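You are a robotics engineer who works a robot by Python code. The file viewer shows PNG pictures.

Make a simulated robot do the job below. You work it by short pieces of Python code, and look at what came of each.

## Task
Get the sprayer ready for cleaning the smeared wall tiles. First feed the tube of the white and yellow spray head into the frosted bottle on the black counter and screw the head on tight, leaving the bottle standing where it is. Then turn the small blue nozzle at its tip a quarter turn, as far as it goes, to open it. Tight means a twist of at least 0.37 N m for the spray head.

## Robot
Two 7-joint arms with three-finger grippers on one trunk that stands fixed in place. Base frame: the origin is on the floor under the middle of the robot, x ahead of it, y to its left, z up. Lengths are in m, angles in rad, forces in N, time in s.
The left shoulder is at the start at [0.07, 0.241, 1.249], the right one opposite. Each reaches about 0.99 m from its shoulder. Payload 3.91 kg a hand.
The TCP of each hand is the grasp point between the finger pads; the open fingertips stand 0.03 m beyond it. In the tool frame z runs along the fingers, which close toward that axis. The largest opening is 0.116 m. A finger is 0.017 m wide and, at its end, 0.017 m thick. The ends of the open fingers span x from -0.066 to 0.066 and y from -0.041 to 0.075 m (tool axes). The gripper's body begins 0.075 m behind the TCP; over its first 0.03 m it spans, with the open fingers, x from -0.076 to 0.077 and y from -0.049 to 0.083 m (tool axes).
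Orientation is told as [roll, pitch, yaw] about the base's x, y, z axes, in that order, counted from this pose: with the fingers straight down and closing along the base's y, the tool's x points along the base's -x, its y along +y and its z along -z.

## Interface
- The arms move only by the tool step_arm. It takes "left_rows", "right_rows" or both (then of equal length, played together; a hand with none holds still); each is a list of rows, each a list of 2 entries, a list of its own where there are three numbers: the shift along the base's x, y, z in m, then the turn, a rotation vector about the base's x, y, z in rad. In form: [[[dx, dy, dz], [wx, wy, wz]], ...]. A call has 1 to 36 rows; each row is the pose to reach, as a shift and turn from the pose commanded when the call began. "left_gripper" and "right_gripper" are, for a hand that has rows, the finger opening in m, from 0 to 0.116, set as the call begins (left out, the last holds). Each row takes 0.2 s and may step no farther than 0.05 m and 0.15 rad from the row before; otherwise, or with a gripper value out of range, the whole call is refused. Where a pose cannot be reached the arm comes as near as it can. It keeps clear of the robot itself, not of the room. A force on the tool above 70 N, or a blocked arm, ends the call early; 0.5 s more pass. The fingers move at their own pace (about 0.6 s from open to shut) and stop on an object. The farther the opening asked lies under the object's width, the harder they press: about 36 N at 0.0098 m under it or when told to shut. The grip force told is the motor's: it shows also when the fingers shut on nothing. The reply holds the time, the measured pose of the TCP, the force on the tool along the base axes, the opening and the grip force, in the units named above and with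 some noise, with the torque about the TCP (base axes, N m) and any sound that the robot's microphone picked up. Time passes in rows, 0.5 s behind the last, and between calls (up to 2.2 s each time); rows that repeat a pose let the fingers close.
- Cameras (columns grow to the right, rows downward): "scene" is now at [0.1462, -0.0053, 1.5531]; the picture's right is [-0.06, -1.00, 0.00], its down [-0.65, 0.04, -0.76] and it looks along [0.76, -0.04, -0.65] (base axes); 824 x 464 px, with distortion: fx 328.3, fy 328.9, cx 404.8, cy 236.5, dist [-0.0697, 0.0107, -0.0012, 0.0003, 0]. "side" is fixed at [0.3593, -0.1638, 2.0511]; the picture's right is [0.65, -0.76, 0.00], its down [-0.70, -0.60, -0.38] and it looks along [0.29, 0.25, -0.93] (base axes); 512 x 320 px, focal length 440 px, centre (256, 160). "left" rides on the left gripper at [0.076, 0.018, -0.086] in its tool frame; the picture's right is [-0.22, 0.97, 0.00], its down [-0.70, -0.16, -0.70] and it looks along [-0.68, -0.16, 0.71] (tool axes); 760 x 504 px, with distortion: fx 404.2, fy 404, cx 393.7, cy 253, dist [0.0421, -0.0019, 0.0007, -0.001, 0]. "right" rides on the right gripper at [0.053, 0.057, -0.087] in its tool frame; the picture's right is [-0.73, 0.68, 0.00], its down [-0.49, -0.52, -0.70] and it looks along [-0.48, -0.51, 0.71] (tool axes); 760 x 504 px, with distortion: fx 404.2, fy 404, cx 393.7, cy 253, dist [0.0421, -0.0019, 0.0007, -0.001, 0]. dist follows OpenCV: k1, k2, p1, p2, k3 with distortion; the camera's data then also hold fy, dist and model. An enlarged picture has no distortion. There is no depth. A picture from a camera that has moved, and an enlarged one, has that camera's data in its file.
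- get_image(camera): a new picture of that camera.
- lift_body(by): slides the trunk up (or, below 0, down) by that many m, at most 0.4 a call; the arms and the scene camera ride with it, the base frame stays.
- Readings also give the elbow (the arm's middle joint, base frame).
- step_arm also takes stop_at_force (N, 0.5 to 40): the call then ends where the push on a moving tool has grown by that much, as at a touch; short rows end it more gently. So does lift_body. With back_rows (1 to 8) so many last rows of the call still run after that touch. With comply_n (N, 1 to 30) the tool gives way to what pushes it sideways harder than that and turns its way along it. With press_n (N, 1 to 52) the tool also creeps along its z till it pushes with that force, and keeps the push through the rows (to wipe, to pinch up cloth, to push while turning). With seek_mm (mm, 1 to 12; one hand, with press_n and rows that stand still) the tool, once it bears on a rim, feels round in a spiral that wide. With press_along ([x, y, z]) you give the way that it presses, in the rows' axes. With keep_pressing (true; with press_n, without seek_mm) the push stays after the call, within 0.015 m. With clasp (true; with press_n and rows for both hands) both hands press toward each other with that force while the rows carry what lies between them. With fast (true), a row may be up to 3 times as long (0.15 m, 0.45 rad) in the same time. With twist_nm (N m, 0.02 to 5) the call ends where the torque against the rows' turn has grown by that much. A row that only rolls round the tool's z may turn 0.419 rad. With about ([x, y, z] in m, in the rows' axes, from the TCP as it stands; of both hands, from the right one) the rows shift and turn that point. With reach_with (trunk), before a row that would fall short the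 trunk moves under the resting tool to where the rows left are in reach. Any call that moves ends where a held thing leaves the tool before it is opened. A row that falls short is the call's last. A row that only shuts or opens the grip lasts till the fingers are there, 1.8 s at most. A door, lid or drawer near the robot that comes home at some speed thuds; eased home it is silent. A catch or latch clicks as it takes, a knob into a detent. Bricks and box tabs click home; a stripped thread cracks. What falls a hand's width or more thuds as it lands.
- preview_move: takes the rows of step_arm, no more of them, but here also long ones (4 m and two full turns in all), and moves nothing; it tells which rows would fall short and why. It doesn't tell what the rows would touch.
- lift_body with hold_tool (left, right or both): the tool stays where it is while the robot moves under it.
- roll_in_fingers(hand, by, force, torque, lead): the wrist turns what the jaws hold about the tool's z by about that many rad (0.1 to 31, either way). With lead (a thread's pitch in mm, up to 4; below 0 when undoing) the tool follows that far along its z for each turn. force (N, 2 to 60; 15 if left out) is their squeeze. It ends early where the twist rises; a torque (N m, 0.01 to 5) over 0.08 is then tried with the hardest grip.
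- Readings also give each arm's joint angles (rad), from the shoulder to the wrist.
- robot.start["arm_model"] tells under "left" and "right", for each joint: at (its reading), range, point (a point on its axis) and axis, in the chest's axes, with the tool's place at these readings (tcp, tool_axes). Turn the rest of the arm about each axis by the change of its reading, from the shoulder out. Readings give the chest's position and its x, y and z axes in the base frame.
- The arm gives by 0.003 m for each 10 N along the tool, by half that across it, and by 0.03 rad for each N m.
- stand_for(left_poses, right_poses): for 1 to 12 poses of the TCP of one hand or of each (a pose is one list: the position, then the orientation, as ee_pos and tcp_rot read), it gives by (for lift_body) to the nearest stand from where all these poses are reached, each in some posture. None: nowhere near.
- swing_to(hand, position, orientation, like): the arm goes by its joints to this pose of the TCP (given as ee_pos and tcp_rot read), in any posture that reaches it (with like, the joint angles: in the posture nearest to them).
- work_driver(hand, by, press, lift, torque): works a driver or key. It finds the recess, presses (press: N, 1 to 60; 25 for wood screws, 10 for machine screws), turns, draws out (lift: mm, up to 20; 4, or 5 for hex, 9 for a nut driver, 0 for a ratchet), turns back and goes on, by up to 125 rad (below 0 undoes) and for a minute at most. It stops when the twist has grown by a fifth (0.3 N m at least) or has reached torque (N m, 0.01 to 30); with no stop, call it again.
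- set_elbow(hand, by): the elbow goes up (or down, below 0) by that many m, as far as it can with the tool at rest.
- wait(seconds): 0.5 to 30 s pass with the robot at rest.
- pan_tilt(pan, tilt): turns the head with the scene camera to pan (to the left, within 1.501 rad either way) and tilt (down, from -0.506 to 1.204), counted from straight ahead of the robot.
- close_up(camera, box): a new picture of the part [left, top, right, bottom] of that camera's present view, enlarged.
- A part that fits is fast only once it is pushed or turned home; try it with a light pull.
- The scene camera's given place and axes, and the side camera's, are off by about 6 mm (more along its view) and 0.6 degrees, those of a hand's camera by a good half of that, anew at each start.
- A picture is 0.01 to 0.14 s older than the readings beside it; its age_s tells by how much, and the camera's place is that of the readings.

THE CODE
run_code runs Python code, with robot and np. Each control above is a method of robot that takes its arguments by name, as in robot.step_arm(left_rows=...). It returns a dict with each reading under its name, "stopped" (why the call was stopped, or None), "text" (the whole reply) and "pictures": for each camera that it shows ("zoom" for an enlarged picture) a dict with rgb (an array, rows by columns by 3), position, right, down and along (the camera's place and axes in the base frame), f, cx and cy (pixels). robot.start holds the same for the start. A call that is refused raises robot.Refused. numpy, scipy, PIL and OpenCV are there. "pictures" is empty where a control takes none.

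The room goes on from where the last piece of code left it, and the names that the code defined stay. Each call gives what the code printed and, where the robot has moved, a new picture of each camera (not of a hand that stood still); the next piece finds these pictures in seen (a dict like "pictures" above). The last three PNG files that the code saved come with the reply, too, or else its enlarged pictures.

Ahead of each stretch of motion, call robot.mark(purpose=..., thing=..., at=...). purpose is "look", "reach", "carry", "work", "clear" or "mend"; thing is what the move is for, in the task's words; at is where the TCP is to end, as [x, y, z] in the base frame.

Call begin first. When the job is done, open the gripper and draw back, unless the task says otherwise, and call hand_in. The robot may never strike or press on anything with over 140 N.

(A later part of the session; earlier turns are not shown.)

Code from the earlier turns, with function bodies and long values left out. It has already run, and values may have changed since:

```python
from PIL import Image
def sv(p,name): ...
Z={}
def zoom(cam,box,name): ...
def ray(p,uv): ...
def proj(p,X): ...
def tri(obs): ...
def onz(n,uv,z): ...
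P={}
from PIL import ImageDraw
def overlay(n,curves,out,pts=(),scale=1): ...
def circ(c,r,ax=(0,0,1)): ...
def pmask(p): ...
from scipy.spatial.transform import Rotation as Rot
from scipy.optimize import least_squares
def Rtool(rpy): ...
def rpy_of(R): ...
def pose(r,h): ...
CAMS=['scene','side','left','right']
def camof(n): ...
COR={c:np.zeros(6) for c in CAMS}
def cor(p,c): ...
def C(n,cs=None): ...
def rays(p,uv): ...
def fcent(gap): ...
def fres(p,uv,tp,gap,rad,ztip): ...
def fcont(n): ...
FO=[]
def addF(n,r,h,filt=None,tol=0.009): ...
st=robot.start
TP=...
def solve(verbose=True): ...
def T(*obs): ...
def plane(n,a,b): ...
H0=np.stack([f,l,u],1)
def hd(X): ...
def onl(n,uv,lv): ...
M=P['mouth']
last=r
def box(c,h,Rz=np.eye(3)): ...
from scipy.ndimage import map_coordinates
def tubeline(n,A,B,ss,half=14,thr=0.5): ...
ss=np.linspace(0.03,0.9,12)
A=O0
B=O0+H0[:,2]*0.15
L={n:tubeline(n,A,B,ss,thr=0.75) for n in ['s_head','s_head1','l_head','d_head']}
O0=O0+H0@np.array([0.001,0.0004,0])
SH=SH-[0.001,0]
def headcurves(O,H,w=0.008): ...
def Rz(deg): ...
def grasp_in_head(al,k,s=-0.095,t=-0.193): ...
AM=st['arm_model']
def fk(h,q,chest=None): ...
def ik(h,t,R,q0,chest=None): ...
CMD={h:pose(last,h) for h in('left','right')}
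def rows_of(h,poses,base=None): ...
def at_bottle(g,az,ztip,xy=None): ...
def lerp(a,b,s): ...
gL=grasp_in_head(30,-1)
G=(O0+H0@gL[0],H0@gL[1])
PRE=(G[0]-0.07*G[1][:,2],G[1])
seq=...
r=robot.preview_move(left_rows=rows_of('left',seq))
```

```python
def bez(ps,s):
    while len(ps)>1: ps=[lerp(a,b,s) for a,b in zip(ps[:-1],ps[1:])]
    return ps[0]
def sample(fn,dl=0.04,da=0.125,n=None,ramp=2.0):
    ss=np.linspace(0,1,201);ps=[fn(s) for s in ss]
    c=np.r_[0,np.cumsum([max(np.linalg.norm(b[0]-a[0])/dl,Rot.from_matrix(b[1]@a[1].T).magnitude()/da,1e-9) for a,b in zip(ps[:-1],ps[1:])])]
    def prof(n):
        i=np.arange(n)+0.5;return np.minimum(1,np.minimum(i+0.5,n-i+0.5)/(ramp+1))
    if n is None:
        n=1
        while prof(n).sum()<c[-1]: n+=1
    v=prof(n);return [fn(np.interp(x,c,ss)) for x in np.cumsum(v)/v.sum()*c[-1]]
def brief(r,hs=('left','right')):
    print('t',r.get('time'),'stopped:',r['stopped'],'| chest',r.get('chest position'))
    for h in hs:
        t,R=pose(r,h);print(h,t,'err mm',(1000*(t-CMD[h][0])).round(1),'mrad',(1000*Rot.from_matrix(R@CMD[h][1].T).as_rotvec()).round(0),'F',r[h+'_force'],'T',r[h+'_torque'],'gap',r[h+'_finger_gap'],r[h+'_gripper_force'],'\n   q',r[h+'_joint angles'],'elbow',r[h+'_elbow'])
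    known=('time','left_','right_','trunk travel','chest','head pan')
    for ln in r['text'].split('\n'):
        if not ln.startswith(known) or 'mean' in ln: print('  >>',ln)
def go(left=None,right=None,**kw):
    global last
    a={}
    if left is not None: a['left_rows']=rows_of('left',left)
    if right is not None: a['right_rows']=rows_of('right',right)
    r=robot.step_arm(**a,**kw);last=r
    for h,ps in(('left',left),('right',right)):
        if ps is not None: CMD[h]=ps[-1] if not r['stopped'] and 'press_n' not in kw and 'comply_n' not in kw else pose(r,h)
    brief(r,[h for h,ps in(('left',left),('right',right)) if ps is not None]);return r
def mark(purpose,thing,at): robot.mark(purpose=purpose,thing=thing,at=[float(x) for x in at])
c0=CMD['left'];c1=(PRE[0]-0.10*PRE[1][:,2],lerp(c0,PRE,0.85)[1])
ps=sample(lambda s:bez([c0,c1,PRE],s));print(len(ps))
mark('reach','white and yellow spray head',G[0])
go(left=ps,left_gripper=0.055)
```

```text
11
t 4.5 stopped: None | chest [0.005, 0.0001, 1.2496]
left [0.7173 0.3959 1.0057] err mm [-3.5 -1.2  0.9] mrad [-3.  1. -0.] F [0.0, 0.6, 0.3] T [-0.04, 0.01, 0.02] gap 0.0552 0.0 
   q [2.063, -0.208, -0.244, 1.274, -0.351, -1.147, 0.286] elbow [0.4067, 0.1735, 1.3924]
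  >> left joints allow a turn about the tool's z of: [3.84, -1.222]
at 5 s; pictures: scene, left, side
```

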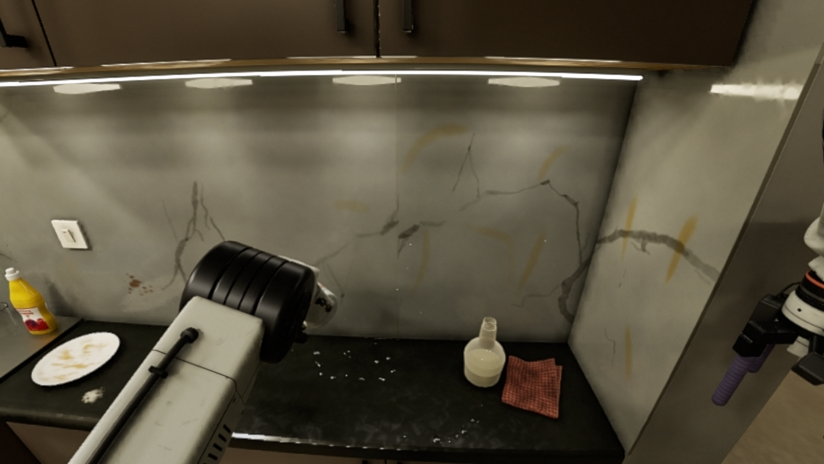

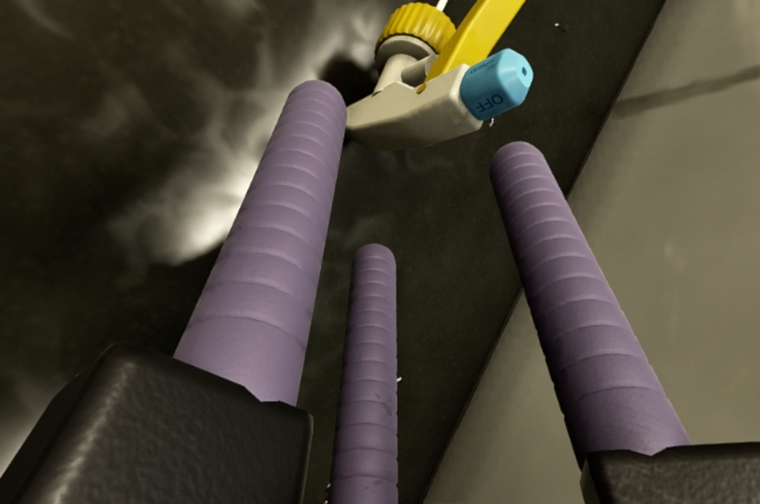

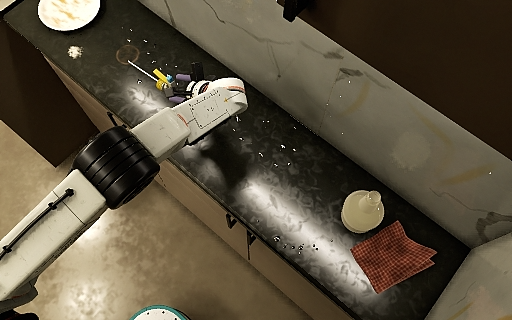

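```python
Z['left1']=seen['left'];rPRE=last
r=robot.get_image(camera='left');print(r['text'][:900]);print(r['pictures']['left']['position'],Z['left1']['position'],last['pictures'].get('left',{}).get('position'))
zoom('left',[320,0,560,160],'l_h1')
overlay(C('l_h1'),headcurves(O0,H0),'o1.png',scale=1.6)
t,R=pose(last,'left')
overlay(C('left1'),[circ(t+R@(c+[0,0,z]),0.0083,R[:,2]) for c in fcent(0.0552) for z in(0.0215,0,-0.03)],'o2.png',scale=1.3)
```

```text
taken
[0.6588 0.3679 1.1033] [0.6588 0.3679 1.1033] None
at 5 s; pictures: l_h1.png, o1.png, o2.png
```

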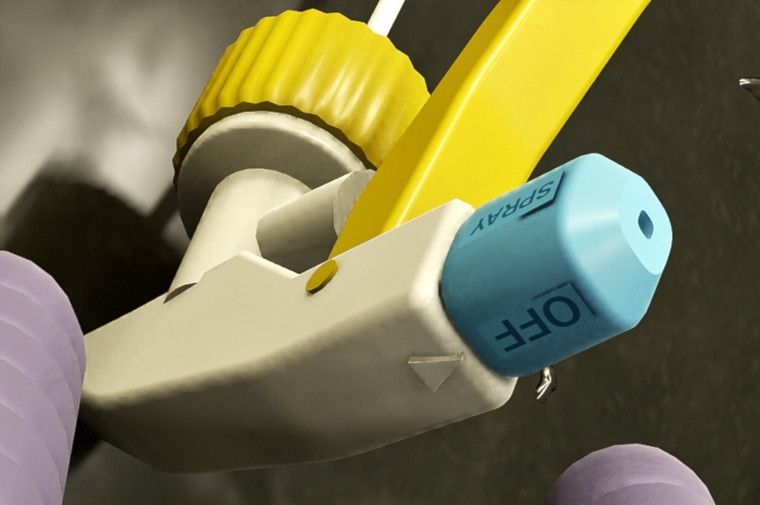

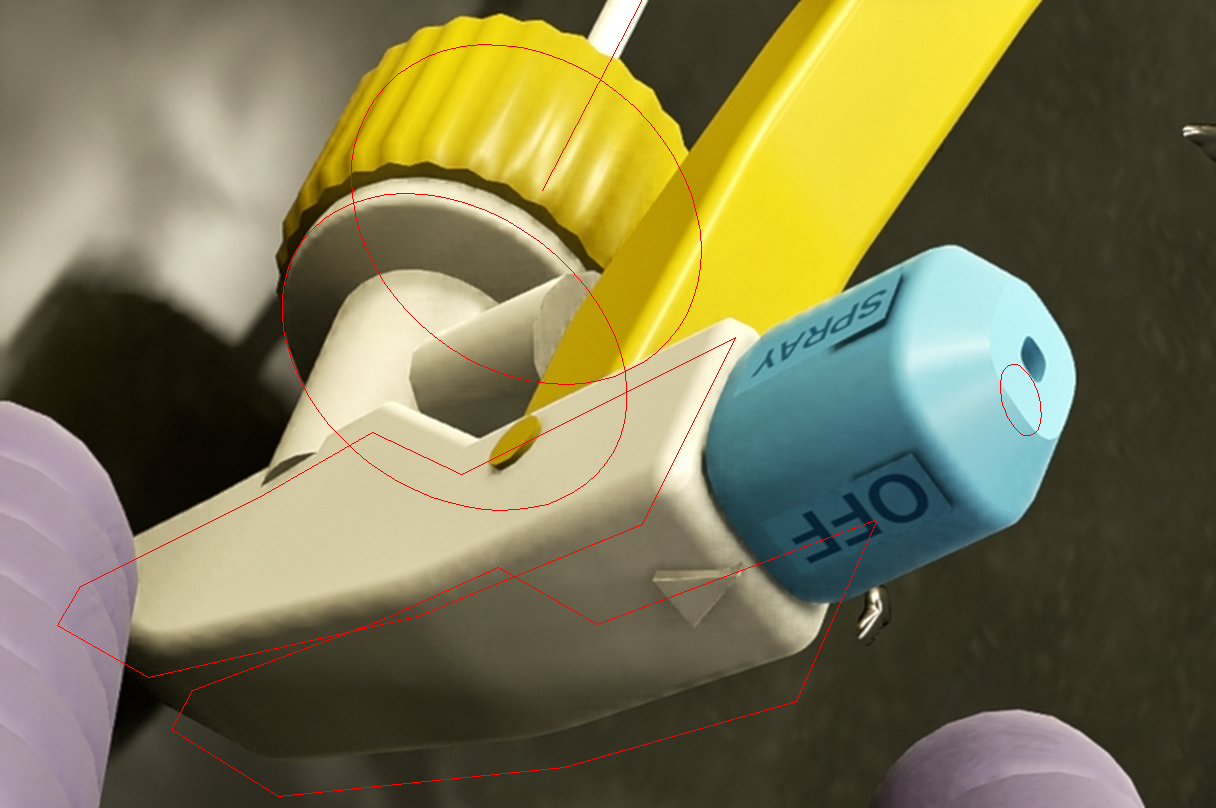

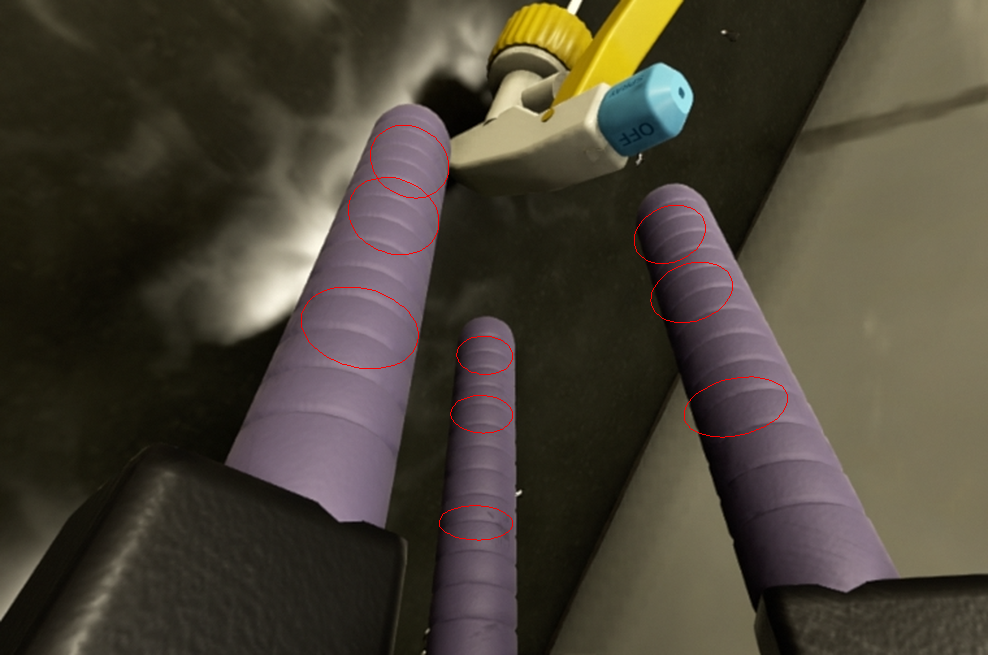

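```python
zoom('side',[150,60,215,110],'d_lf1')
print(addF('left1',last,'left',lambda uv:~((uv[:,0]>440)&(uv[:,1]<130)),tol=0.003))
TP['noz'].append(('l_h1',(645,224)));TP['pin'].append(('l_h1',(321,275)))
Pold={k:np.copy(v) for k,v in P.items()}
solve()
for k in('tip','noz','pin','mouth'): print(k,(P[k]-Pold[k])*1000)
overlay(C('d_lf1'),[circ(t+R@(c+[0,0,z]),0.0083,R[:,2]) for c in fcent(0.0552) for z in(0.0215,0,-0.03)],'o2.png',scale=2)
```

```text
155
s_lf rms mm 0.17
s_rf rms mm 2.56
d_lf rms mm 0.3
left0 rms mm 0.46
right0 rms mm 0.38
left1 rms mm 1.14
tip [0.7116 0.6571 0.9054] [0.  0.2 0.2]
noz [0.7137 0.4528 1.0217] [0.1 0.3 0.1 0.5]
pin [0.7052 0.4499 0.9847] [0.2 0.3 0.2 0.5]
mouth [ 0.7754 -0.1731  1.0789] [0.1 0.1]
cloth [ 0.8337 -0.2584  0.9099] [0.2 0.2]
a [0.8946 0.1593 0.9024] [0.4 0.3 0.6]
b [0.894  0.0549 0.9031] [0.  0.1 0.1]
c1 [0.8359 0.1944 0.9024] [0.  0.2 0.2]
c2 [0.7901 0.1081 0.9025] [0.1 0.1 0. ]
c3 [0.7517 0.1833 0.9025] [0.2 0.2 0.4]
c4 [0.7866 0.2575 0.9024] [0.2 0.  0.2]
scene [ 0.0152  0.0033 -0.0015  0.0022 -0.0096 -0.0156] [0.0023 0.0014 0.001  0.0012 0.0016 0.0007]
side [ 0.0024  0.0012 -0.0015  0.0026  0.0005  0.001 ] [0.0019 0.0016 0.002  0.0018 0.0021 0.0018]
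left [ 0.0067  0.0009 -0.0028 -0.0039  0.0019 -0.0004] [0.0014 0.0022 0.0021 0.0003 0.0007 0.0008]
right [ 0.0012 -0.0008  0.0004 -0.0013 -0.0017  0.0015] [0.0036 0.0036 0.0034 0.0006 0.001  0.0009]
rad 0.008161161800008466 ztip 0.021127189332868817 counter 0.9019550153523439 0.001795129224754694 sd pts [[0.0018 0.0026 0.0029]
 [0.001  0.0011 0.0013]
 [0.001  0.0012 0.0016]
 [0.002  0.0008 0.0022]]
tip [-1.9254 -0.5352  2.6713]
noz [-1.3361 -0.0873  1.7575]
pin [-1.6907 -0.2029  2.4047]
mouth [-0.299   0.3091  0.3088]
at 5 s; pictures: d_lf1.png, o2.png
```

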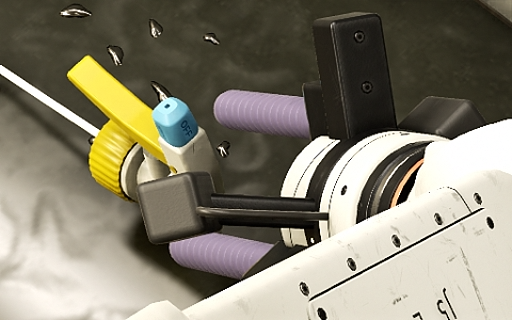

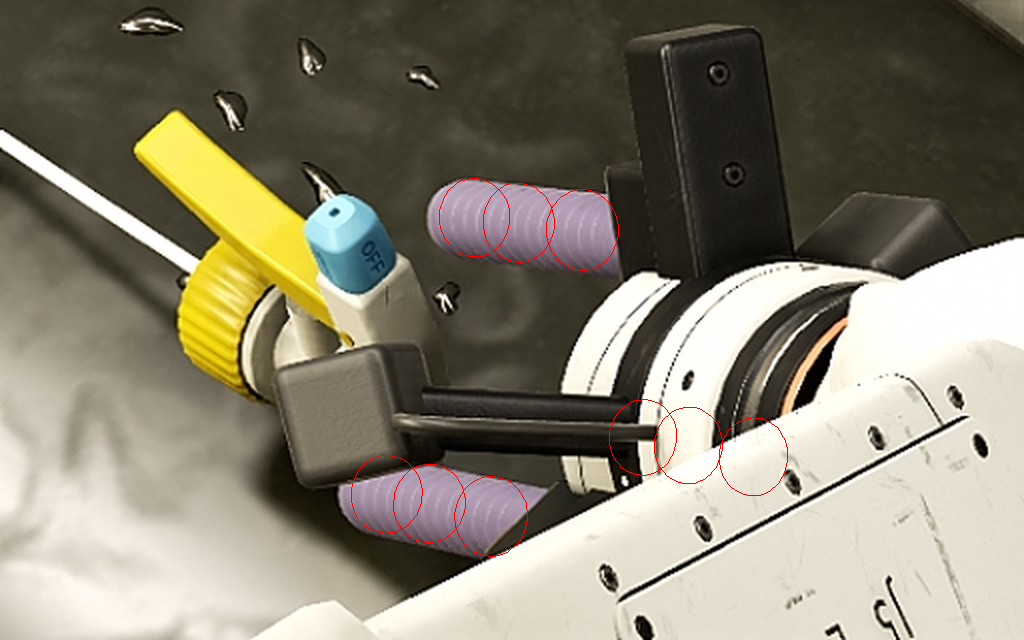

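```python
ims=[]
for n,uv,tp,gap in FO:
    if n in('left0','left1'):
        e,z,k=fres(C(n),uv,tp,gap,0.0083,0.0215)
        im=Image.fromarray(np.asarray(Z[n]['rgb']).astype(np.uint8));d=ImageDraw.Draw(im)
        for i,(p_,e_) in enumerate(zip(uv,e)):
            d.ellipse([p_[0]-1,p_[1]-1,p_[0]+1,p_[1]+1],fill=(0,255,0))
            if i%4==0: d.text((p_[0]+3,p_[1]),'%.1f'%(e_*1000),fill=(255,255,0))
        ims.append(np.asarray(im))
Image.fromarray(np.hstack(ims)).save('o1.png')
```

```text
at 5 s; pictures: o1.png
```

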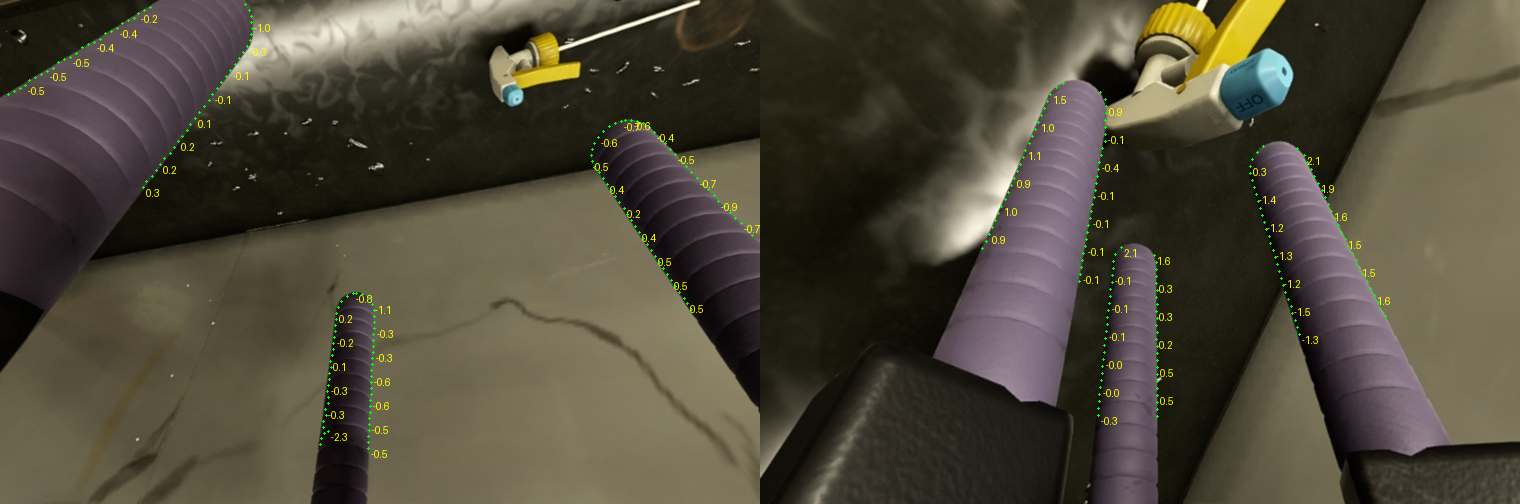

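```python
FP=np.zeros(2)
def fcent(gap,fp=None):
    fp=FP if fp is None else fp
    r=gap/2+0.0085+fp[0]*(0.116-gap)/0.116;return [r*np.array([np.cos(a),np.sin(a),0]) for a in np.radians([90,210,330])]
def fres(p,uv,tp,gap,rad,ztip,fp=None):
    fp=FP if fp is None else fp
    o,d=rays(p,uv);t,R=tp;o=R.T@(o-t);d=d@R;ztip=ztip+fp[1]*(0.116-gap)/0.116
    out=[];zs=[]
    for c in fcent(gap,fp):
        w=c-o;s=(d[:,:2]@w[:2])/(d[:,:2]**2).sum(1);z=o[2]+s*d[:,2]
        zc_=np.minimum(z,ztip);q=np.c_[np.tile(c[:2],(len(d),1)),zc_]-o
        out.append(np.linalg.norm(np.cross(q,d),axis=1)-rad);zs.append(z)
    out=np.array(out);k=np.argmin(out,0);i=np.arange(len(d));return out[k,i],np.array(zs)[k,i],k
def solve(verbose=True):
    keys=list(TP);X0=[tri([(C(n),uv) for n,uv in TP[k]])[0] for k in keys]
    def unpack(x): return {c:x[6*i:6*i+6] for i,c in enumerate(CAMS)},x[24],x[25],x[26],x[27:29],x[29:].reshape(-1,3)
    def res(x,show=False):
        cs,rad,zt,zc_,fp,X=unpack(x);r=[];cache={}
        def CC(n):
            if n not in cache: cache[n]=C(n,cs)
            return cache[n]
        for c in CAMS:
            k=1 if c in('scene','side') else 0.55
            r.append(cs[c]/(k*np.array([.007,.007,.007,.004,.004,.009])))
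        r.append([(rad-0.0085)/0.001,(zt-0.0215)/0.001,fp[0]/0.004,fp[1]/0.004])
        for n,uv,tp,gap in FO:
            e,_,_=fres(CC(n),uv,tp,gap,rad,zt,fp)
            if show: print(n,'median mm',np.round(1000*np.median(np.abs(e)),2),end='; ')
            e=np.sign(e)*np.sqrt(np.log(1+(e/0.0006)**2))*0.0006
            r.append(e/0.0004/np.sqrt(len(e)/8))
        for k,Xk in zip(keys,X):
            ee=[]
            for n,uv in TP[k]:
                o,d=rays(CC(n),uv);e=np.cross(Xk-o,d[0]);r.append(e/0.0006);ee.append(np.linalg.norm(e))
            if k[0]=='c' and k[1].isdigit(): r.append([(Xk[2]-zc_-0.0005)/0.0005])
            if show: print(k,Xk,np.round(np.array(ee)*1000,1))
        return np.concatenate(r)
    x0=np.r_[np.concatenate([COR[c] for c in CAMS]),0.0083,0.0215,0.9,FP,np.ravel(X0)]
    s=least_squares(res,x0,x_scale=0.001,max_nfev=30)
    cs,rad,zt,zc_,fp,X=unpack(s.x);COR.update({c:cs[c].copy() for c in CAMS});FP[:]=fp
    sd=np.sqrt(np.diag(np.linalg.inv(s.jac.T@s.jac)))
    if verbose:
        res(s.x,True)
        for i,c in enumerate(CAMS): print(c,cs[c],sd[6*i:6*i+6])
        print('rad',rad,'ztip',zt,'counter',zc_,sd[26],'fp',fp,sd[27:29])
    P.update(dict(zip(keys,X)));P['zc']=zc_
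FO.pop();print(addF('left1',last,'left',lambda uv:~((uv[:,0]>440)&(uv[:,1]<130)),tol=0.0045))
print(addF('d_lf1',last,'left',lambda uv:((uv[:,0]>210)&(uv[:,0]<298)&(uv[:,1]<140))|((uv[:,0]>168)&(uv[:,0]<240)&(uv[:,1]>250)&(uv[:,1]<290)),tol=0.003))
solve()
for k in('tip','noz','pin','mouth'): print(k,(P[k]-Pold[k])*1000)
```

```text
161
256
s_lf median mm 0.1; s_rf median mm 0.18; d_lf median mm 0.18; left0 median mm 0.29; right0 median mm 0.11; left1 median mm 0.77; d_lf1 median mm 0.2; tip [0.7123 0.6579 0.905 ] [0.  0.2 0.2]
noz [0.7141 0.4531 1.0216] [0.2 0.3 0.2 0.6]
pin [0.7056 0.4502 0.9846] [0.2 0.3 0.4 0.7]
mouth [ 0.7755 -0.1731  1.079 ] [0.1 0.1]
cloth [ 0.834  -0.2585  0.9099] [0.2 0.2]
a [0.8952 0.1594 0.9024] [0.4 0.3 0.6]
b [0.8945 0.0549 0.9031] [0.1 0.1 0.1]
c1 [0.8365 0.1946 0.9023] [0.  0.2 0.2]
c2 [0.7906 0.1082 0.9024] [0.1 0.1 0. ]
c3 [0.7522 0.1835 0.9024] [0.2 0.2 0.4]
c4 [0.7871 0.2577 0.9023] [0.2 0.1 0.2]
scene [ 0.0156  0.0031 -0.0014  0.0024 -0.0095 -0.0157] [0.0023 0.0014 0.0009 0.0012 0.0015 0.0006]
side [ 0.0036  0.0016 -0.0014  0.0023  0.0016  0.0008] [0.0015 0.0014 0.0019 0.0016 0.0018 0.0017]
left [ 0.0057  0.0014 -0.0022 -0.0039  0.0018 -0.0007] [0.0012 0.0021 0.0019 0.0004 0.0006 0.0007]
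right [ 0.0012 -0.0009  0.0003 -0.0012 -0.0018  0.0015] [0.0036 0.0036 0.0034 0.0006 0.0009 0.0008]
rad 0.008201216276206772 ztip 0.021156369515218702 counter 0.9018378074414595 0.0017812606987713264 fp [0.0007 0.0081] [0.0004 0.002 ]
tip [-1.2113  0.2441  2.2652]
noz [-0.9718  0.242   1.6907]
pin [-1.3292  0.1075  2.3133]
mouth [-0.1636  0.2363  0.431 ]
at 5 s; pictures: none, as the robot has not moved
```

```python
def showres(names,fp=None,rad=0.0083,zt=0.0215):
    ims=[]
    for n,uv,tp,gap in FO:
        if n in names:
            e,z,k=fres(C(n),uv,tp,gap,rad,zt,fp)
            im=Image.fromarray(np.asarray(Z[n]['rgb']).astype(np.uint8));sc=504/im.height;im=im.resize((int(im.width*sc),504));d=ImageDraw.Draw(im)
            for i,(p_,e_) in enumerate(zip(uv*sc,e)):
                d.ellipse([p_[0]-1,p_[1]-1,p_[0]+1,p_[1]+1],fill=(0,255,0))
                if i%(4 if n[0]!='d' else 14)==0: d.text((p_[0]+3,p_[1]),'%.1f'%(e_*1000),fill=(255,255,0))
            ims.append(np.asarray(im))
    Image.fromarray(np.hstack(ims)).save('o1.png')
showres(['left1','d_lf1'])
```

```text
at 5 s; pictures: o1.png
```

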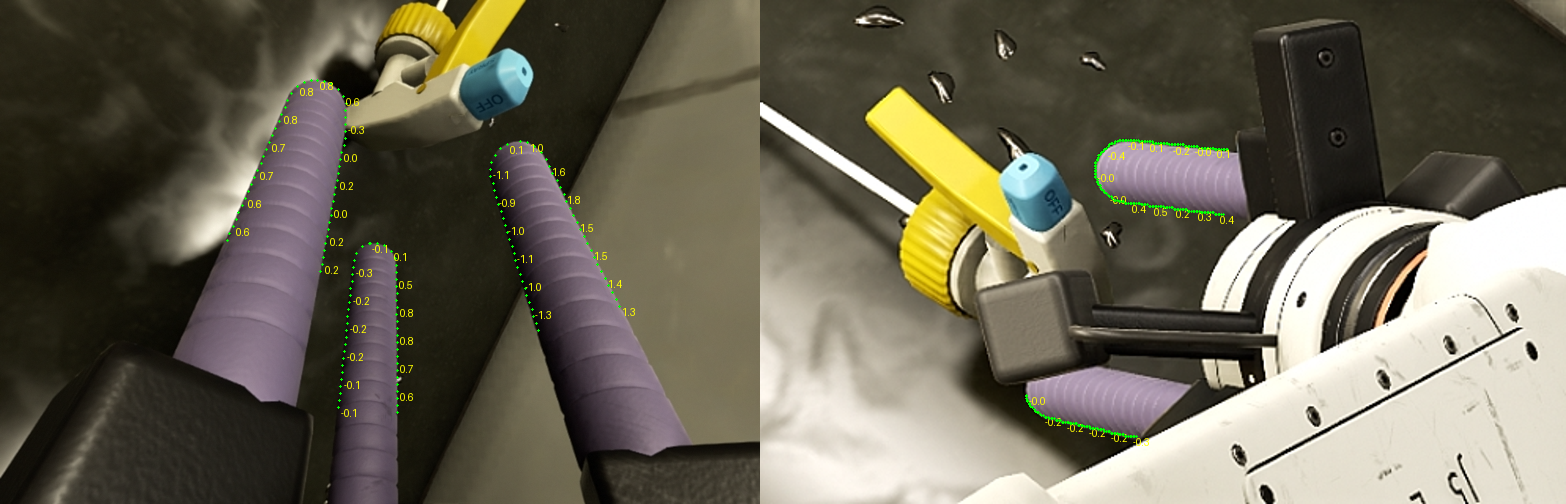

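```python
def campose(p):
    B=np.stack([p['right'],p['down'],p['along']],1).astype(float);U,_,Vt=np.linalg.svd(B);return np.array(p['position']),U@Vt
CT={}
for h in('left','right'):
    t,R=pose(st,h);c,B=campose(Z[h+'0']);CT[h]=(R.T@(c-t),R.T@B);print(h,CT[h][0])
def tool_from_cam(p,h):
    c,B=campose(p);R=B@CT[h][1].T;return c-R@CT[h][0],R
t,R=tool_from_cam(Z['left1'],'left');print(t,pose(last,'left')[0],CMD['left'][0],Rot.from_matrix(R@CMD['left'][1].T).as_rotvec())
```

```text
left [ 0.0757  0.0177 -0.0865]
right [ 0.0534  0.0569 -0.0882]
[0.7156 0.3984 1.0065] [0.7173 0.3959 1.0057] [0.7208 0.3971 1.0048] [-0.0036  0.0012 -0.0005]
at 5 s; pictures: none, as the robot has not moved
```

```python
def addF(n,tp,gap,filt=None,tol=0.003):
    uv=fcont(n)
    if filt is not None: uv=uv[filt(uv)]
    e,z,k=fres(C(n),uv,tp,gap,0.0085,0.0215)
    uv=uv[(np.abs(e)<tol)&(z>-0.035)];uv=uv[::max(1,len(uv)//150)]
    FO.append((n,uv,tp,gap));return len(uv)
FO.pop();FO.pop();FP[:]=0;tp=tool_from_cam(Z['left1'],'left')
addF('left1',tp,0.0552,lambda uv:~((uv[:,0]>440)&(uv[:,1]<130)),tol=0.0045)
addF('d_lf1',tp,0.0552,lambda uv:((uv[:,0]>210)&(uv[:,0]<298)&(uv[:,1]<140))|((uv[:,0]>168)&(uv[:,0]<240)&(uv[:,1]>250)&(uv[:,1]<290)),tol=0.005)
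solve()
for k in('tip','noz','pin','mouth'): print(k,(P[k]-Pold[k])*1000)
```

```text
s_lf median mm 0.1; s_rf median mm 0.21; d_lf median mm 0.18; left0 median mm 0.14; right0 median mm 0.11; left1 median mm 0.15; d_lf1 median mm 0.16; tip [0.7118 0.6579 0.9061] [0.  0.2 0.2]
noz [0.7139 0.4535 1.0219] [0.2 0.2 0.1 0.4]
pin [0.7054 0.4506 0.9848] [0.2 0.2 0.2 0.4]
mouth [ 0.7752 -0.1726  1.0783] [0. 0.]
cloth [ 0.8334 -0.2576  0.9093] [0.2 0.2]
a [0.8944 0.1599 0.9026] [0.3 0.3 0.6]
b [0.8937 0.0556 0.9032] [0.1 0.1 0.1]
c1 [0.8358 0.1951 0.9026] [0.  0.2 0.2]
c2 [0.79   0.1088 0.9026] [0.  0.1 0. ]
c3 [0.7516 0.184  0.9026] [0.2 0.2 0.4]
c4 [0.7866 0.2582 0.9026] [0.2 0.1 0.2]
scene [ 0.0155  0.0022 -0.      0.0027 -0.009  -0.0153] [0.0024 0.0015 0.0014 0.0012 0.002  0.001 ]
side [ 0.0033  0.0002 -0.0006  0.0032  0.0012  0.0013] [0.0016 0.0014 0.0019 0.0016 0.0018 0.0018]
left [ 0.0061  0.0014 -0.0013 -0.0037  0.0017 -0.0009] [0.0012 0.002  0.0019 0.0003 0.0006 0.0007]
right [ 0.001  -0.0009  0.0002 -0.0012 -0.0015  0.0012] [0.0036 0.0036 0.0034 0.0006 0.0008 0.0008]
rad 0.008200133851129682 ztip 0.02064933723624625 counter 0.9020715379087493 0.0016859951965444537 fp [-0.0001  0.0004] [0.0003 0.0018]
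tip [-1.7081  0.2775  3.3291]
noz [-1.1234  0.5912  1.9027]
pin [-1.5076  0.4923  2.5344]
mouth [-0.463   0.7814 -0.285 ]
at 5 s; pictures: none, as the robot has not moved
```

```python
FP[:]=0
def line_from(Ls):
    N=[];b=[]
    for n,uv in Ls.items():
        o,d=rays(C(n),uv);m=np.linalg.svd(d)[2][-1];N.append(m);b.append(m@o)
    N=np.array(N);u=np.linalg.svd(N)[2][-1]
    return u,N,np.array(b)
u,N,b=line_from({n:L[n][:-1] for n in ['s_head','l_head','d_head']});u*=-np.sign(u[1])
X=np.linalg.lstsq(np.vstack([N,u]),np.r_[b,u@P['noz']],rcond=None)[0]
f=P['noz']-X;print(u,np.linalg.norm(f),(P['noz']-P['tip'])@u);fn=np.linalg.norm(f);f/=fn
H0=np.stack([f,np.cross(u,f),u],1);O0=X-0.2234*u;print(H0,O0,hd(P['pin']),hd(P['tip']))
overlay(C('l_h1'),headcurves(O0,H0),'o1.png',scale=1.3);overlay(C('s_head2'),headcurves(O0,H0),'o2.png',scale=1.2)
M=P['mouth'].copy()
```

```text
[ 0.0094 -0.9821  0.1881] 0.07511174836142417 0.222571205148895
[[ 0.001  -1.      0.0094]
 [ 0.1881 -0.0091 -0.9821]
 [ 0.9821  0.0027  0.1881]] [0.7117 0.6587 0.9061] [0.0381 0.0085 0.2192] [-0.0001 -0.0001  0.0008]
at 5 s; pictures: o1.png, o2.png
```

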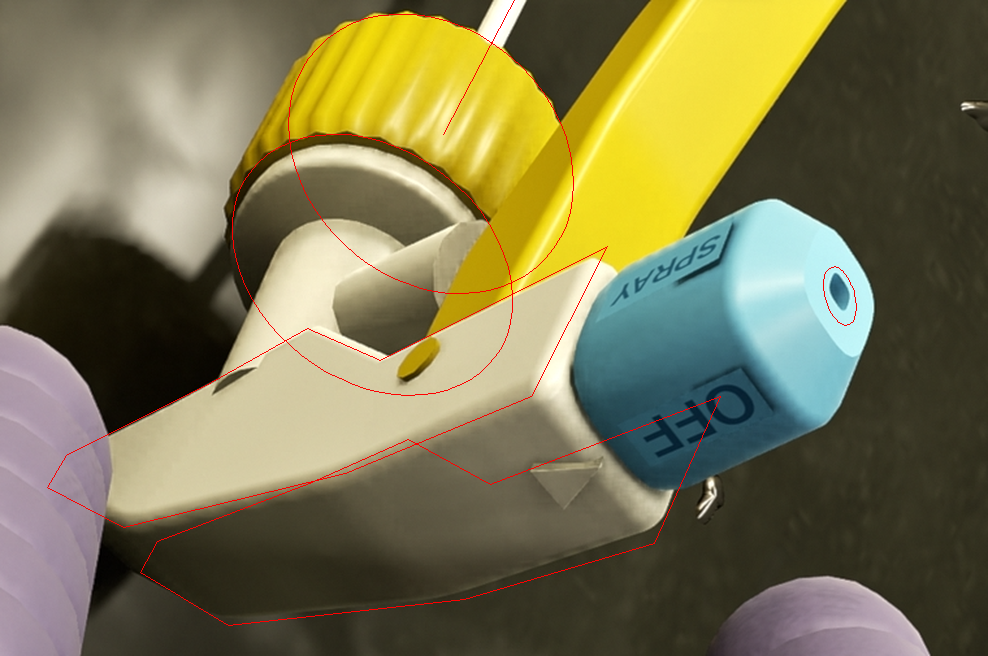

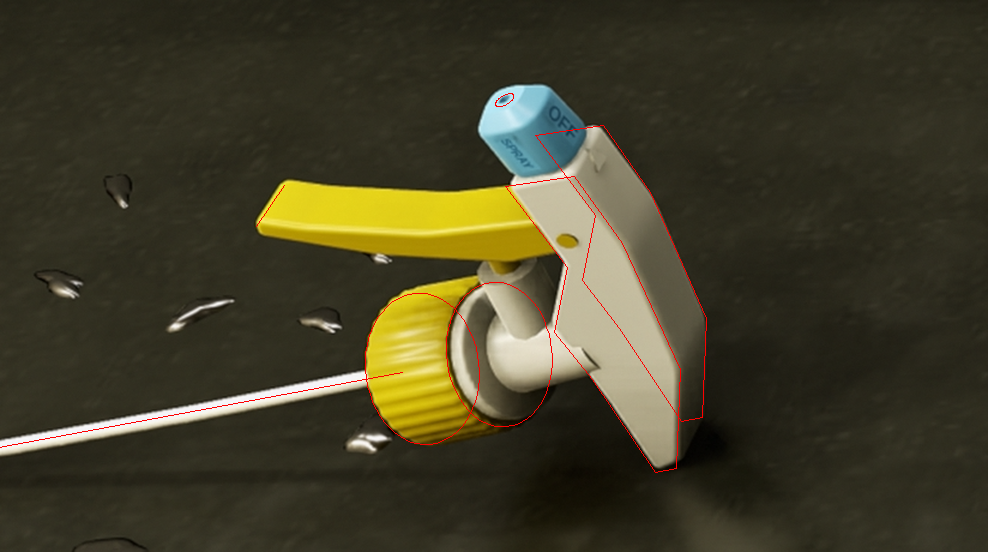

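```python
def now(h):
    return tool_from_cam(robot.get_image(camera=h)['pictures'][h],h)
G=(O0+H0@gL[0],H0@gL[1])
CMD['left']=now('left');c0=CMD['left'];c1=(G[0]-0.045*G[1][:,2],G[1])
mark('reach','white and yellow spray head',G[0])
go(left=sample(lambda s:bez([c0,c1,c1,G],s),dl=0.02))
t,R=now('left');print('settled err in head frame',1000*H0.T@(t-G[0]))
```

```text
t 6.7 stopped: None | chest [0.0051, 0.0004, 1.2495]
left [0.722  0.449  0.9589] err mm [ 2.7 -1.7 -1.5] mrad [ 2. -7.  2.] F [0.1, -0.2, 0.7] T [0.0, 0.0, 0.01] gap 0.0552 0.1 
   q [1.941, -0.136, -0.3, 1.19, -0.405, -1.072, 0.264] elbow [0.4242, 0.1995, 1.354]
  >> left joints allow a turn about the tool's z of: [3.665, -3.142]
settled err in head frame [-1.3281 -4.0157 -0.0488]
at 7 s; pictures: scene, left, side
```

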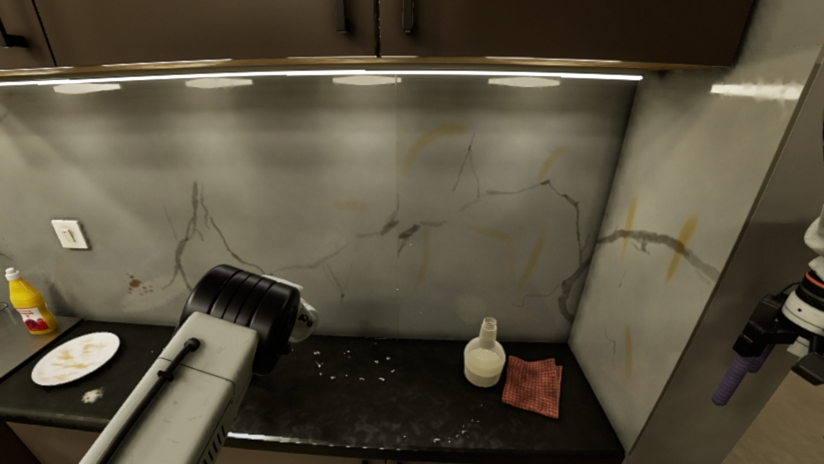

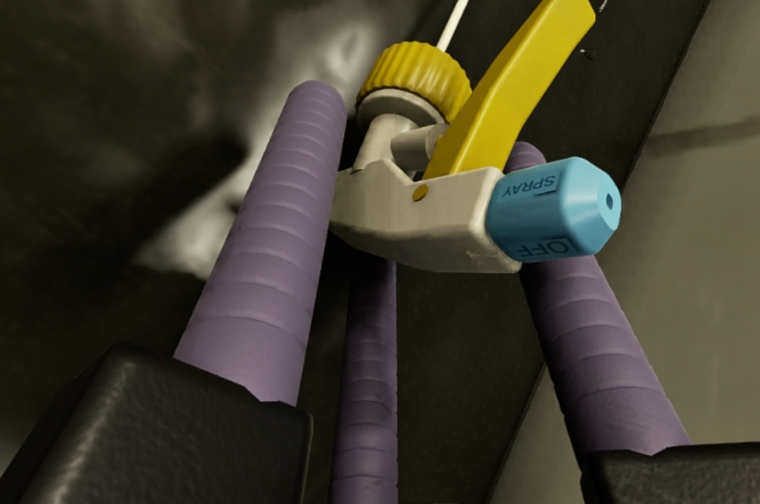

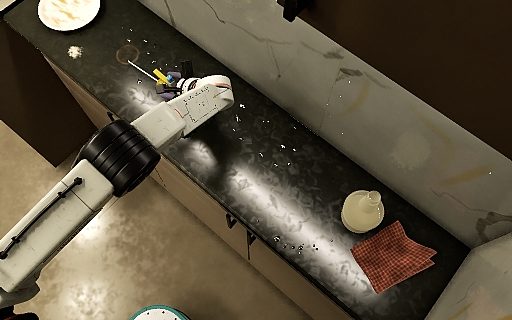

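```python
CMD['left']=(G[0]+np.array([0.0052,-0.0013,-0.0017]),Rot.from_rotvec([0.0036,-0.0012,0.0005]).as_matrix()@G[1])
go(left=[(G[0]+[0.0008,-0.0005,0],G[1])])
print('settled err in head frame',1000*H0.T@(now('left')[0]-G[0]))
go(left=[CMD['left']],left_gripper=0.015)
t,R=now('left');print('settled err in head frame',1000*H0.T@(t-G[0]))
zoom('left',[300,0,660,290],'l_h2');overlay(C('l_h2'),headcurves(O0,H0),'o1.png',scale=1.3)
```

```text
t 7.3 stopped: None | chest [0.0049, 0.0003, 1.2495]
left [0.7195 0.4497 0.9613] err mm [-0.6 -0.5  0.9] mrad [ 3. -7. -2.] F [-0.9, 0.3, -1.0] T [0.0, 0.02, 0.01] gap 0.0552 0.1 
   q [1.953, -0.141, -0.302, 1.213, -0.41, -1.058, 0.265] elbow [0.4223, 0.1996, 1.356]
  >> left joints allow a turn about the tool's z of: [3.665, -2.443]
settled err in head frame [0.4358 0.7647 0.6007]
t 8.1 stopped: None | chest [0.0051, 0.0004, 1.2496]
left [0.7197 0.4502 0.9613] err mm [-0.4  0.   0.9] mrad [-1.  2.  0.] F [0.2, -0.2, 0.5] T [0.02, 0.01, 0.0] gap 0.0259 35.9 
   q [1.953, -0.134, -0.298, 1.208, -0.407, -1.066, 0.255] elbow [0.4238, 0.1996, 1.3543]
  >> left_mean force: [0.06, 0.12, -0.06]
  >> right_mean force: [0.04, -0.01, -0.04]
  >> left joints allow a turn about the tool's z of: [3.665, -2.443]
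settled err in head frame [ 0.3902 -0.3045  0.7908]
at 8 s; pictures: scene, left, side, l_h2.png, o1.png
```

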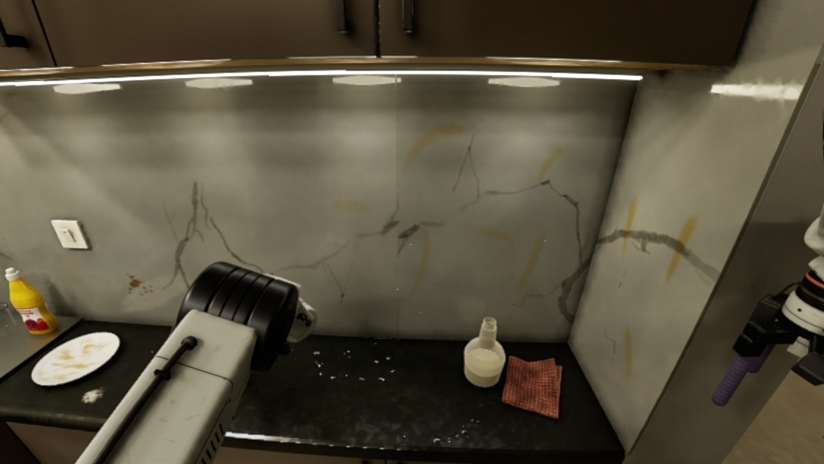

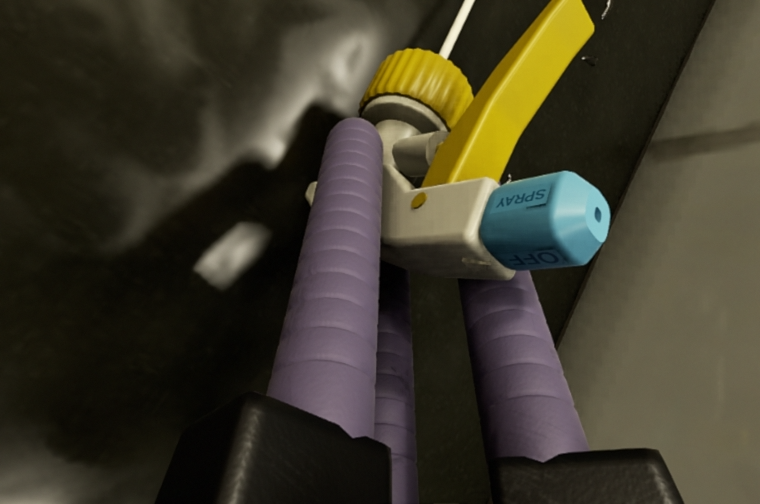

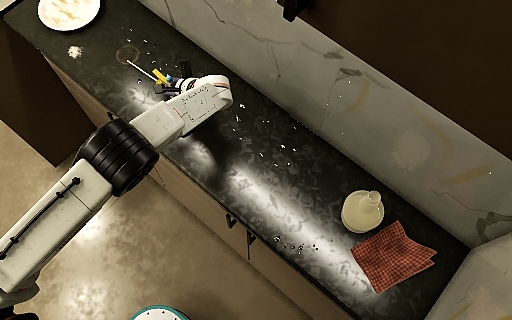

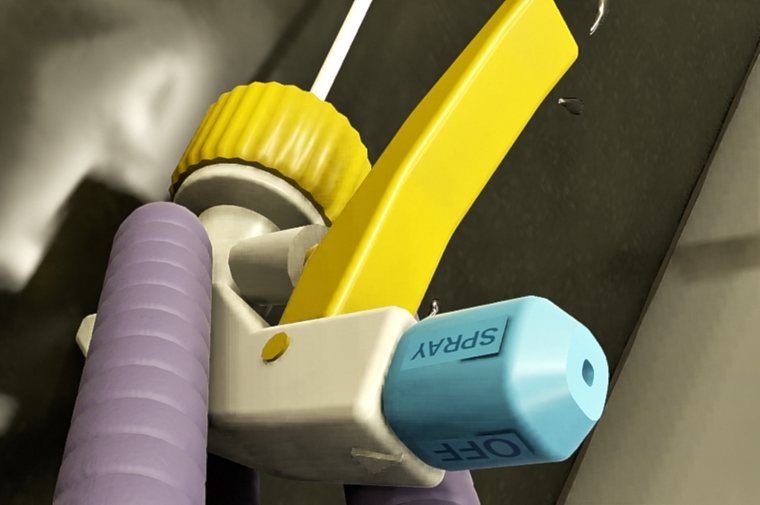

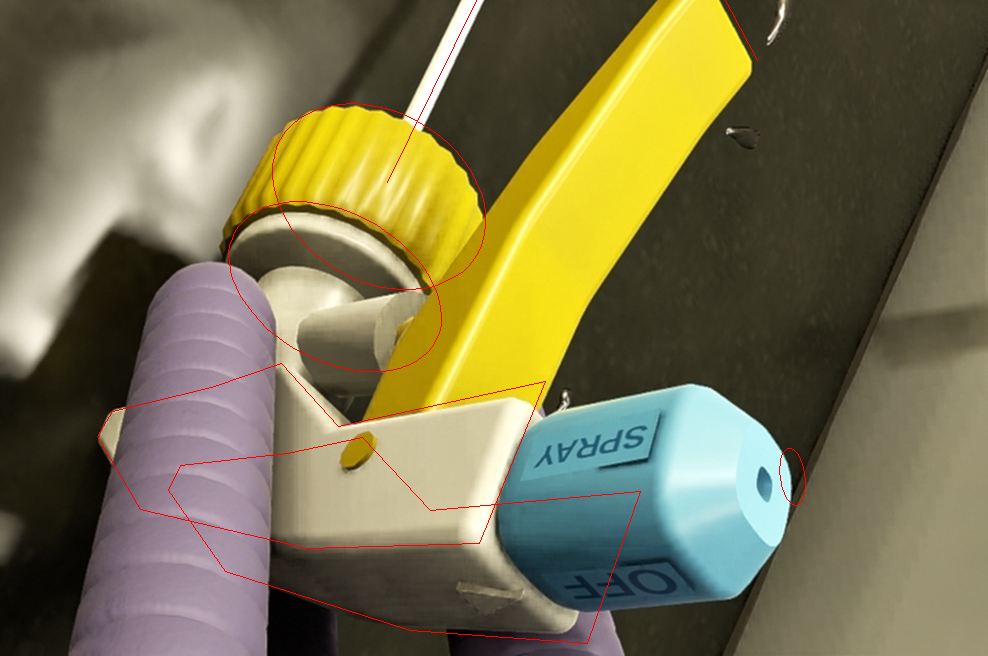

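```python
t,R=now('left');gL=(H0.T@(t-O0),H0.T@R)
def head_of(tp,g): 
    H=tp[1]@g[1].T;return tp[0]-H@g[0],H
c0=CMD['left'];F=at_bottle(gL,148,1.097)
c1=(c0[0]+[0,0,0.14],c0[1]);c2=(F[0]+[-0.03,0.28,0.01],lerp(c0,F,0.85)[1])
ps=sample(lambda s:bez([c0,c1,c2,F],s));print(len(ps))
q=np.array(last['left_joint angles'])
for p_ in ps:
    O,H=head_of(p_,gL);q,e=ik('left',*p_,q);print(p_[0],'tip',O,'wrist',p_[0]-0.225*p_[1][:,2],round(e,4))
print(robot.preview_move(left_rows=rows_of('left',ps))['text'])
```

```text
21
[0.7201 0.4492 0.9735] tip [0.7122 0.6581 0.9189] wrist [0.7222 0.2795 1.1212] 0.0
[0.7204 0.4428 0.999 ] tip [0.7103 0.6503 0.94  ] wrist [0.7231 0.2761 1.1502] 0.0
[0.7213 0.4253 1.0344] tip [0.7058 0.6288 0.9639] wrist [0.7251 0.2671 1.1944] 0.0
[0.7226 0.4022 1.0665] tip [0.7008 0.5995 0.9814] wrist [0.7269 0.2556 1.2371] 0.0
[0.7241 0.3756 1.0958] tip [0.6965 0.5646 0.9948] wrist [0.7279 0.2428 1.2773] 0.0
[0.7257 0.3467 1.1227] tip [0.6932 0.5252 1.0055] wrist [0.7279 0.2292 1.3146] 0.0
[0.7276 0.3161 1.1477] tip [0.6913 0.4823 1.0145] wrist [0.7266 0.2149 1.3486] 0.0
[0.7295 0.284  1.1708] tip [0.691  0.4363 1.0225] wrist [0.7241 0.1998 1.3794] 0.0
[0.7317 0.2509 1.1922] tip [0.6924 0.388  1.03  ] wrist [0.7205 0.1839 1.4067] 0.0
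[0.734  0.2167 1.212 ] tip [0.6954 0.3378 1.0374] wrist [0.716  0.1668 1.4307] 0.0
[0.7364 0.1817 1.2303] tip [0.6999 0.2862 1.0448] wrist [0.7107 0.1484 1.4513] 0.0
[0.7389 0.1459 1.2469] tip [0.7058 0.2336 1.0524] wrist [0.7048 0.1285 1.4687] 0.0
[0.7417 0.1094 1.262 ] tip [0.713  0.1806 1.0601] wrist [0.6987 0.1068 1.4828] 0.0
[0.7446 0.0723 1.2753] tip [0.7211 0.1275 1.0678] wrist [0.6925 0.0832 1.4939] 0.0
[0.7476 0.0346 1.2869] tip [0.73   0.0747 1.0754] wrist [0.6865 0.0577 1.5022] 0.0
[ 0.7508 -0.0036  1.2966] tip [0.7393 0.0225 1.0825] wrist [0.6811 0.0301 1.5078] 0.0
[ 0.7543 -0.0423  1.3042] tip [ 0.7488 -0.0286  1.0887] wrist [0.6764 0.0005 1.5109] 0.0
[ 0.7579 -0.0813  1.3095] tip [ 0.7582 -0.0785  1.0935] wrist [ 0.6729 -0.0311  1.5117] 0.0
[ 0.7618 -0.1206  1.3124] tip [ 0.7671 -0.1266  1.0965] wrist [ 0.6706 -0.0645  1.5103] 0.0
[ 0.7645 -0.1468  1.3127] tip [ 0.7726 -0.1575  1.0971] wrist [ 0.67   -0.0877  1.5082] 0.0
[ 0.7659 -0.1599  1.3124] tip [ 0.7752 -0.1726  1.097 ] wrist [ 0.67   -0.0996  1.5068] 0.0
every row is in reach
at 8 s; pictures: scene, side
```

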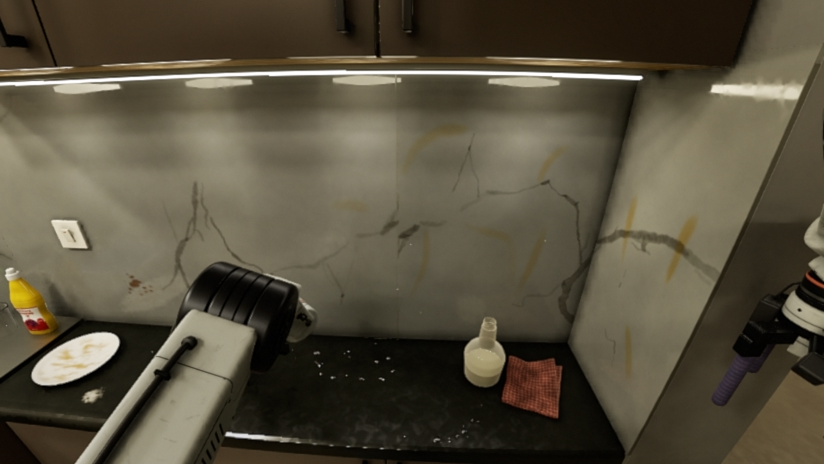

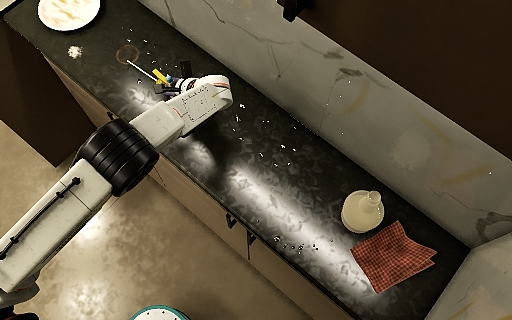

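```python
mark('carry','white and yellow spray head',F[0])
go(left=ps)
t,R=now('left');print('settled',1000*(t-F[0]));O,H=head_of((t,R),gL);print(O,H[:,2])
def zoomat(cam,X,half,name,asp=1.0):
    p=cor(robot.get_image(camera=cam)['pictures'][cam],COR[cam]);u,v=proj(p,X)[0];h,w=p['rgb'].shape[:2]
    b=[max(0,u-half*asp),max(0,v-half),min(w,u+half*asp),min(h,v+half)];return zoom(cam,[int(x) for x in b],name)
zoomat('scene',M+[0,0,0.12],75,'s_i1');zoomat('side',M+[0,0,0.04],28,'d_i1')
mc=[circ(M,0.0145)]
overlay(C('s_i1'),headcurves(O,H)+mc,'o1.png',scale=1.5);overlay(C('d_i1'),headcurves(O,H)+mc,'o2.png',scale=2)
zoom('left',[300,0,660,290],'l_i1');overlay(C('l_i1'),headcurves(O,H),'o3.png',scale=1.3)
```

```text
t 13.5 stopped: None | chest [0.0056, -0.0012, 1.2498]
left [ 0.765  -0.1598  1.3098] err mm [-0.9  0.1 -2.6] mrad [-2. -3.  4.] F [-0.3, 0.3, -0.1] T [-0.04, 0.02, -0.03] gap 0.0259 36.2 
   q [2.353, -0.286, 0.581, 0.766, 0.082, -1.216, 1.438] elbow [0.3377, 0.1188, 1.4768]
  >> left joints allow a turn about the tool's z of: [4.887, 0.0]
settled [-0.5344  0.6939 -1.1652]
[ 0.7756 -0.1725  1.0959] [-0.0041  0.0028  1.    ]
at 13 s; pictures: scene, left, side, o2.png, l_i1.png, o3.png
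```

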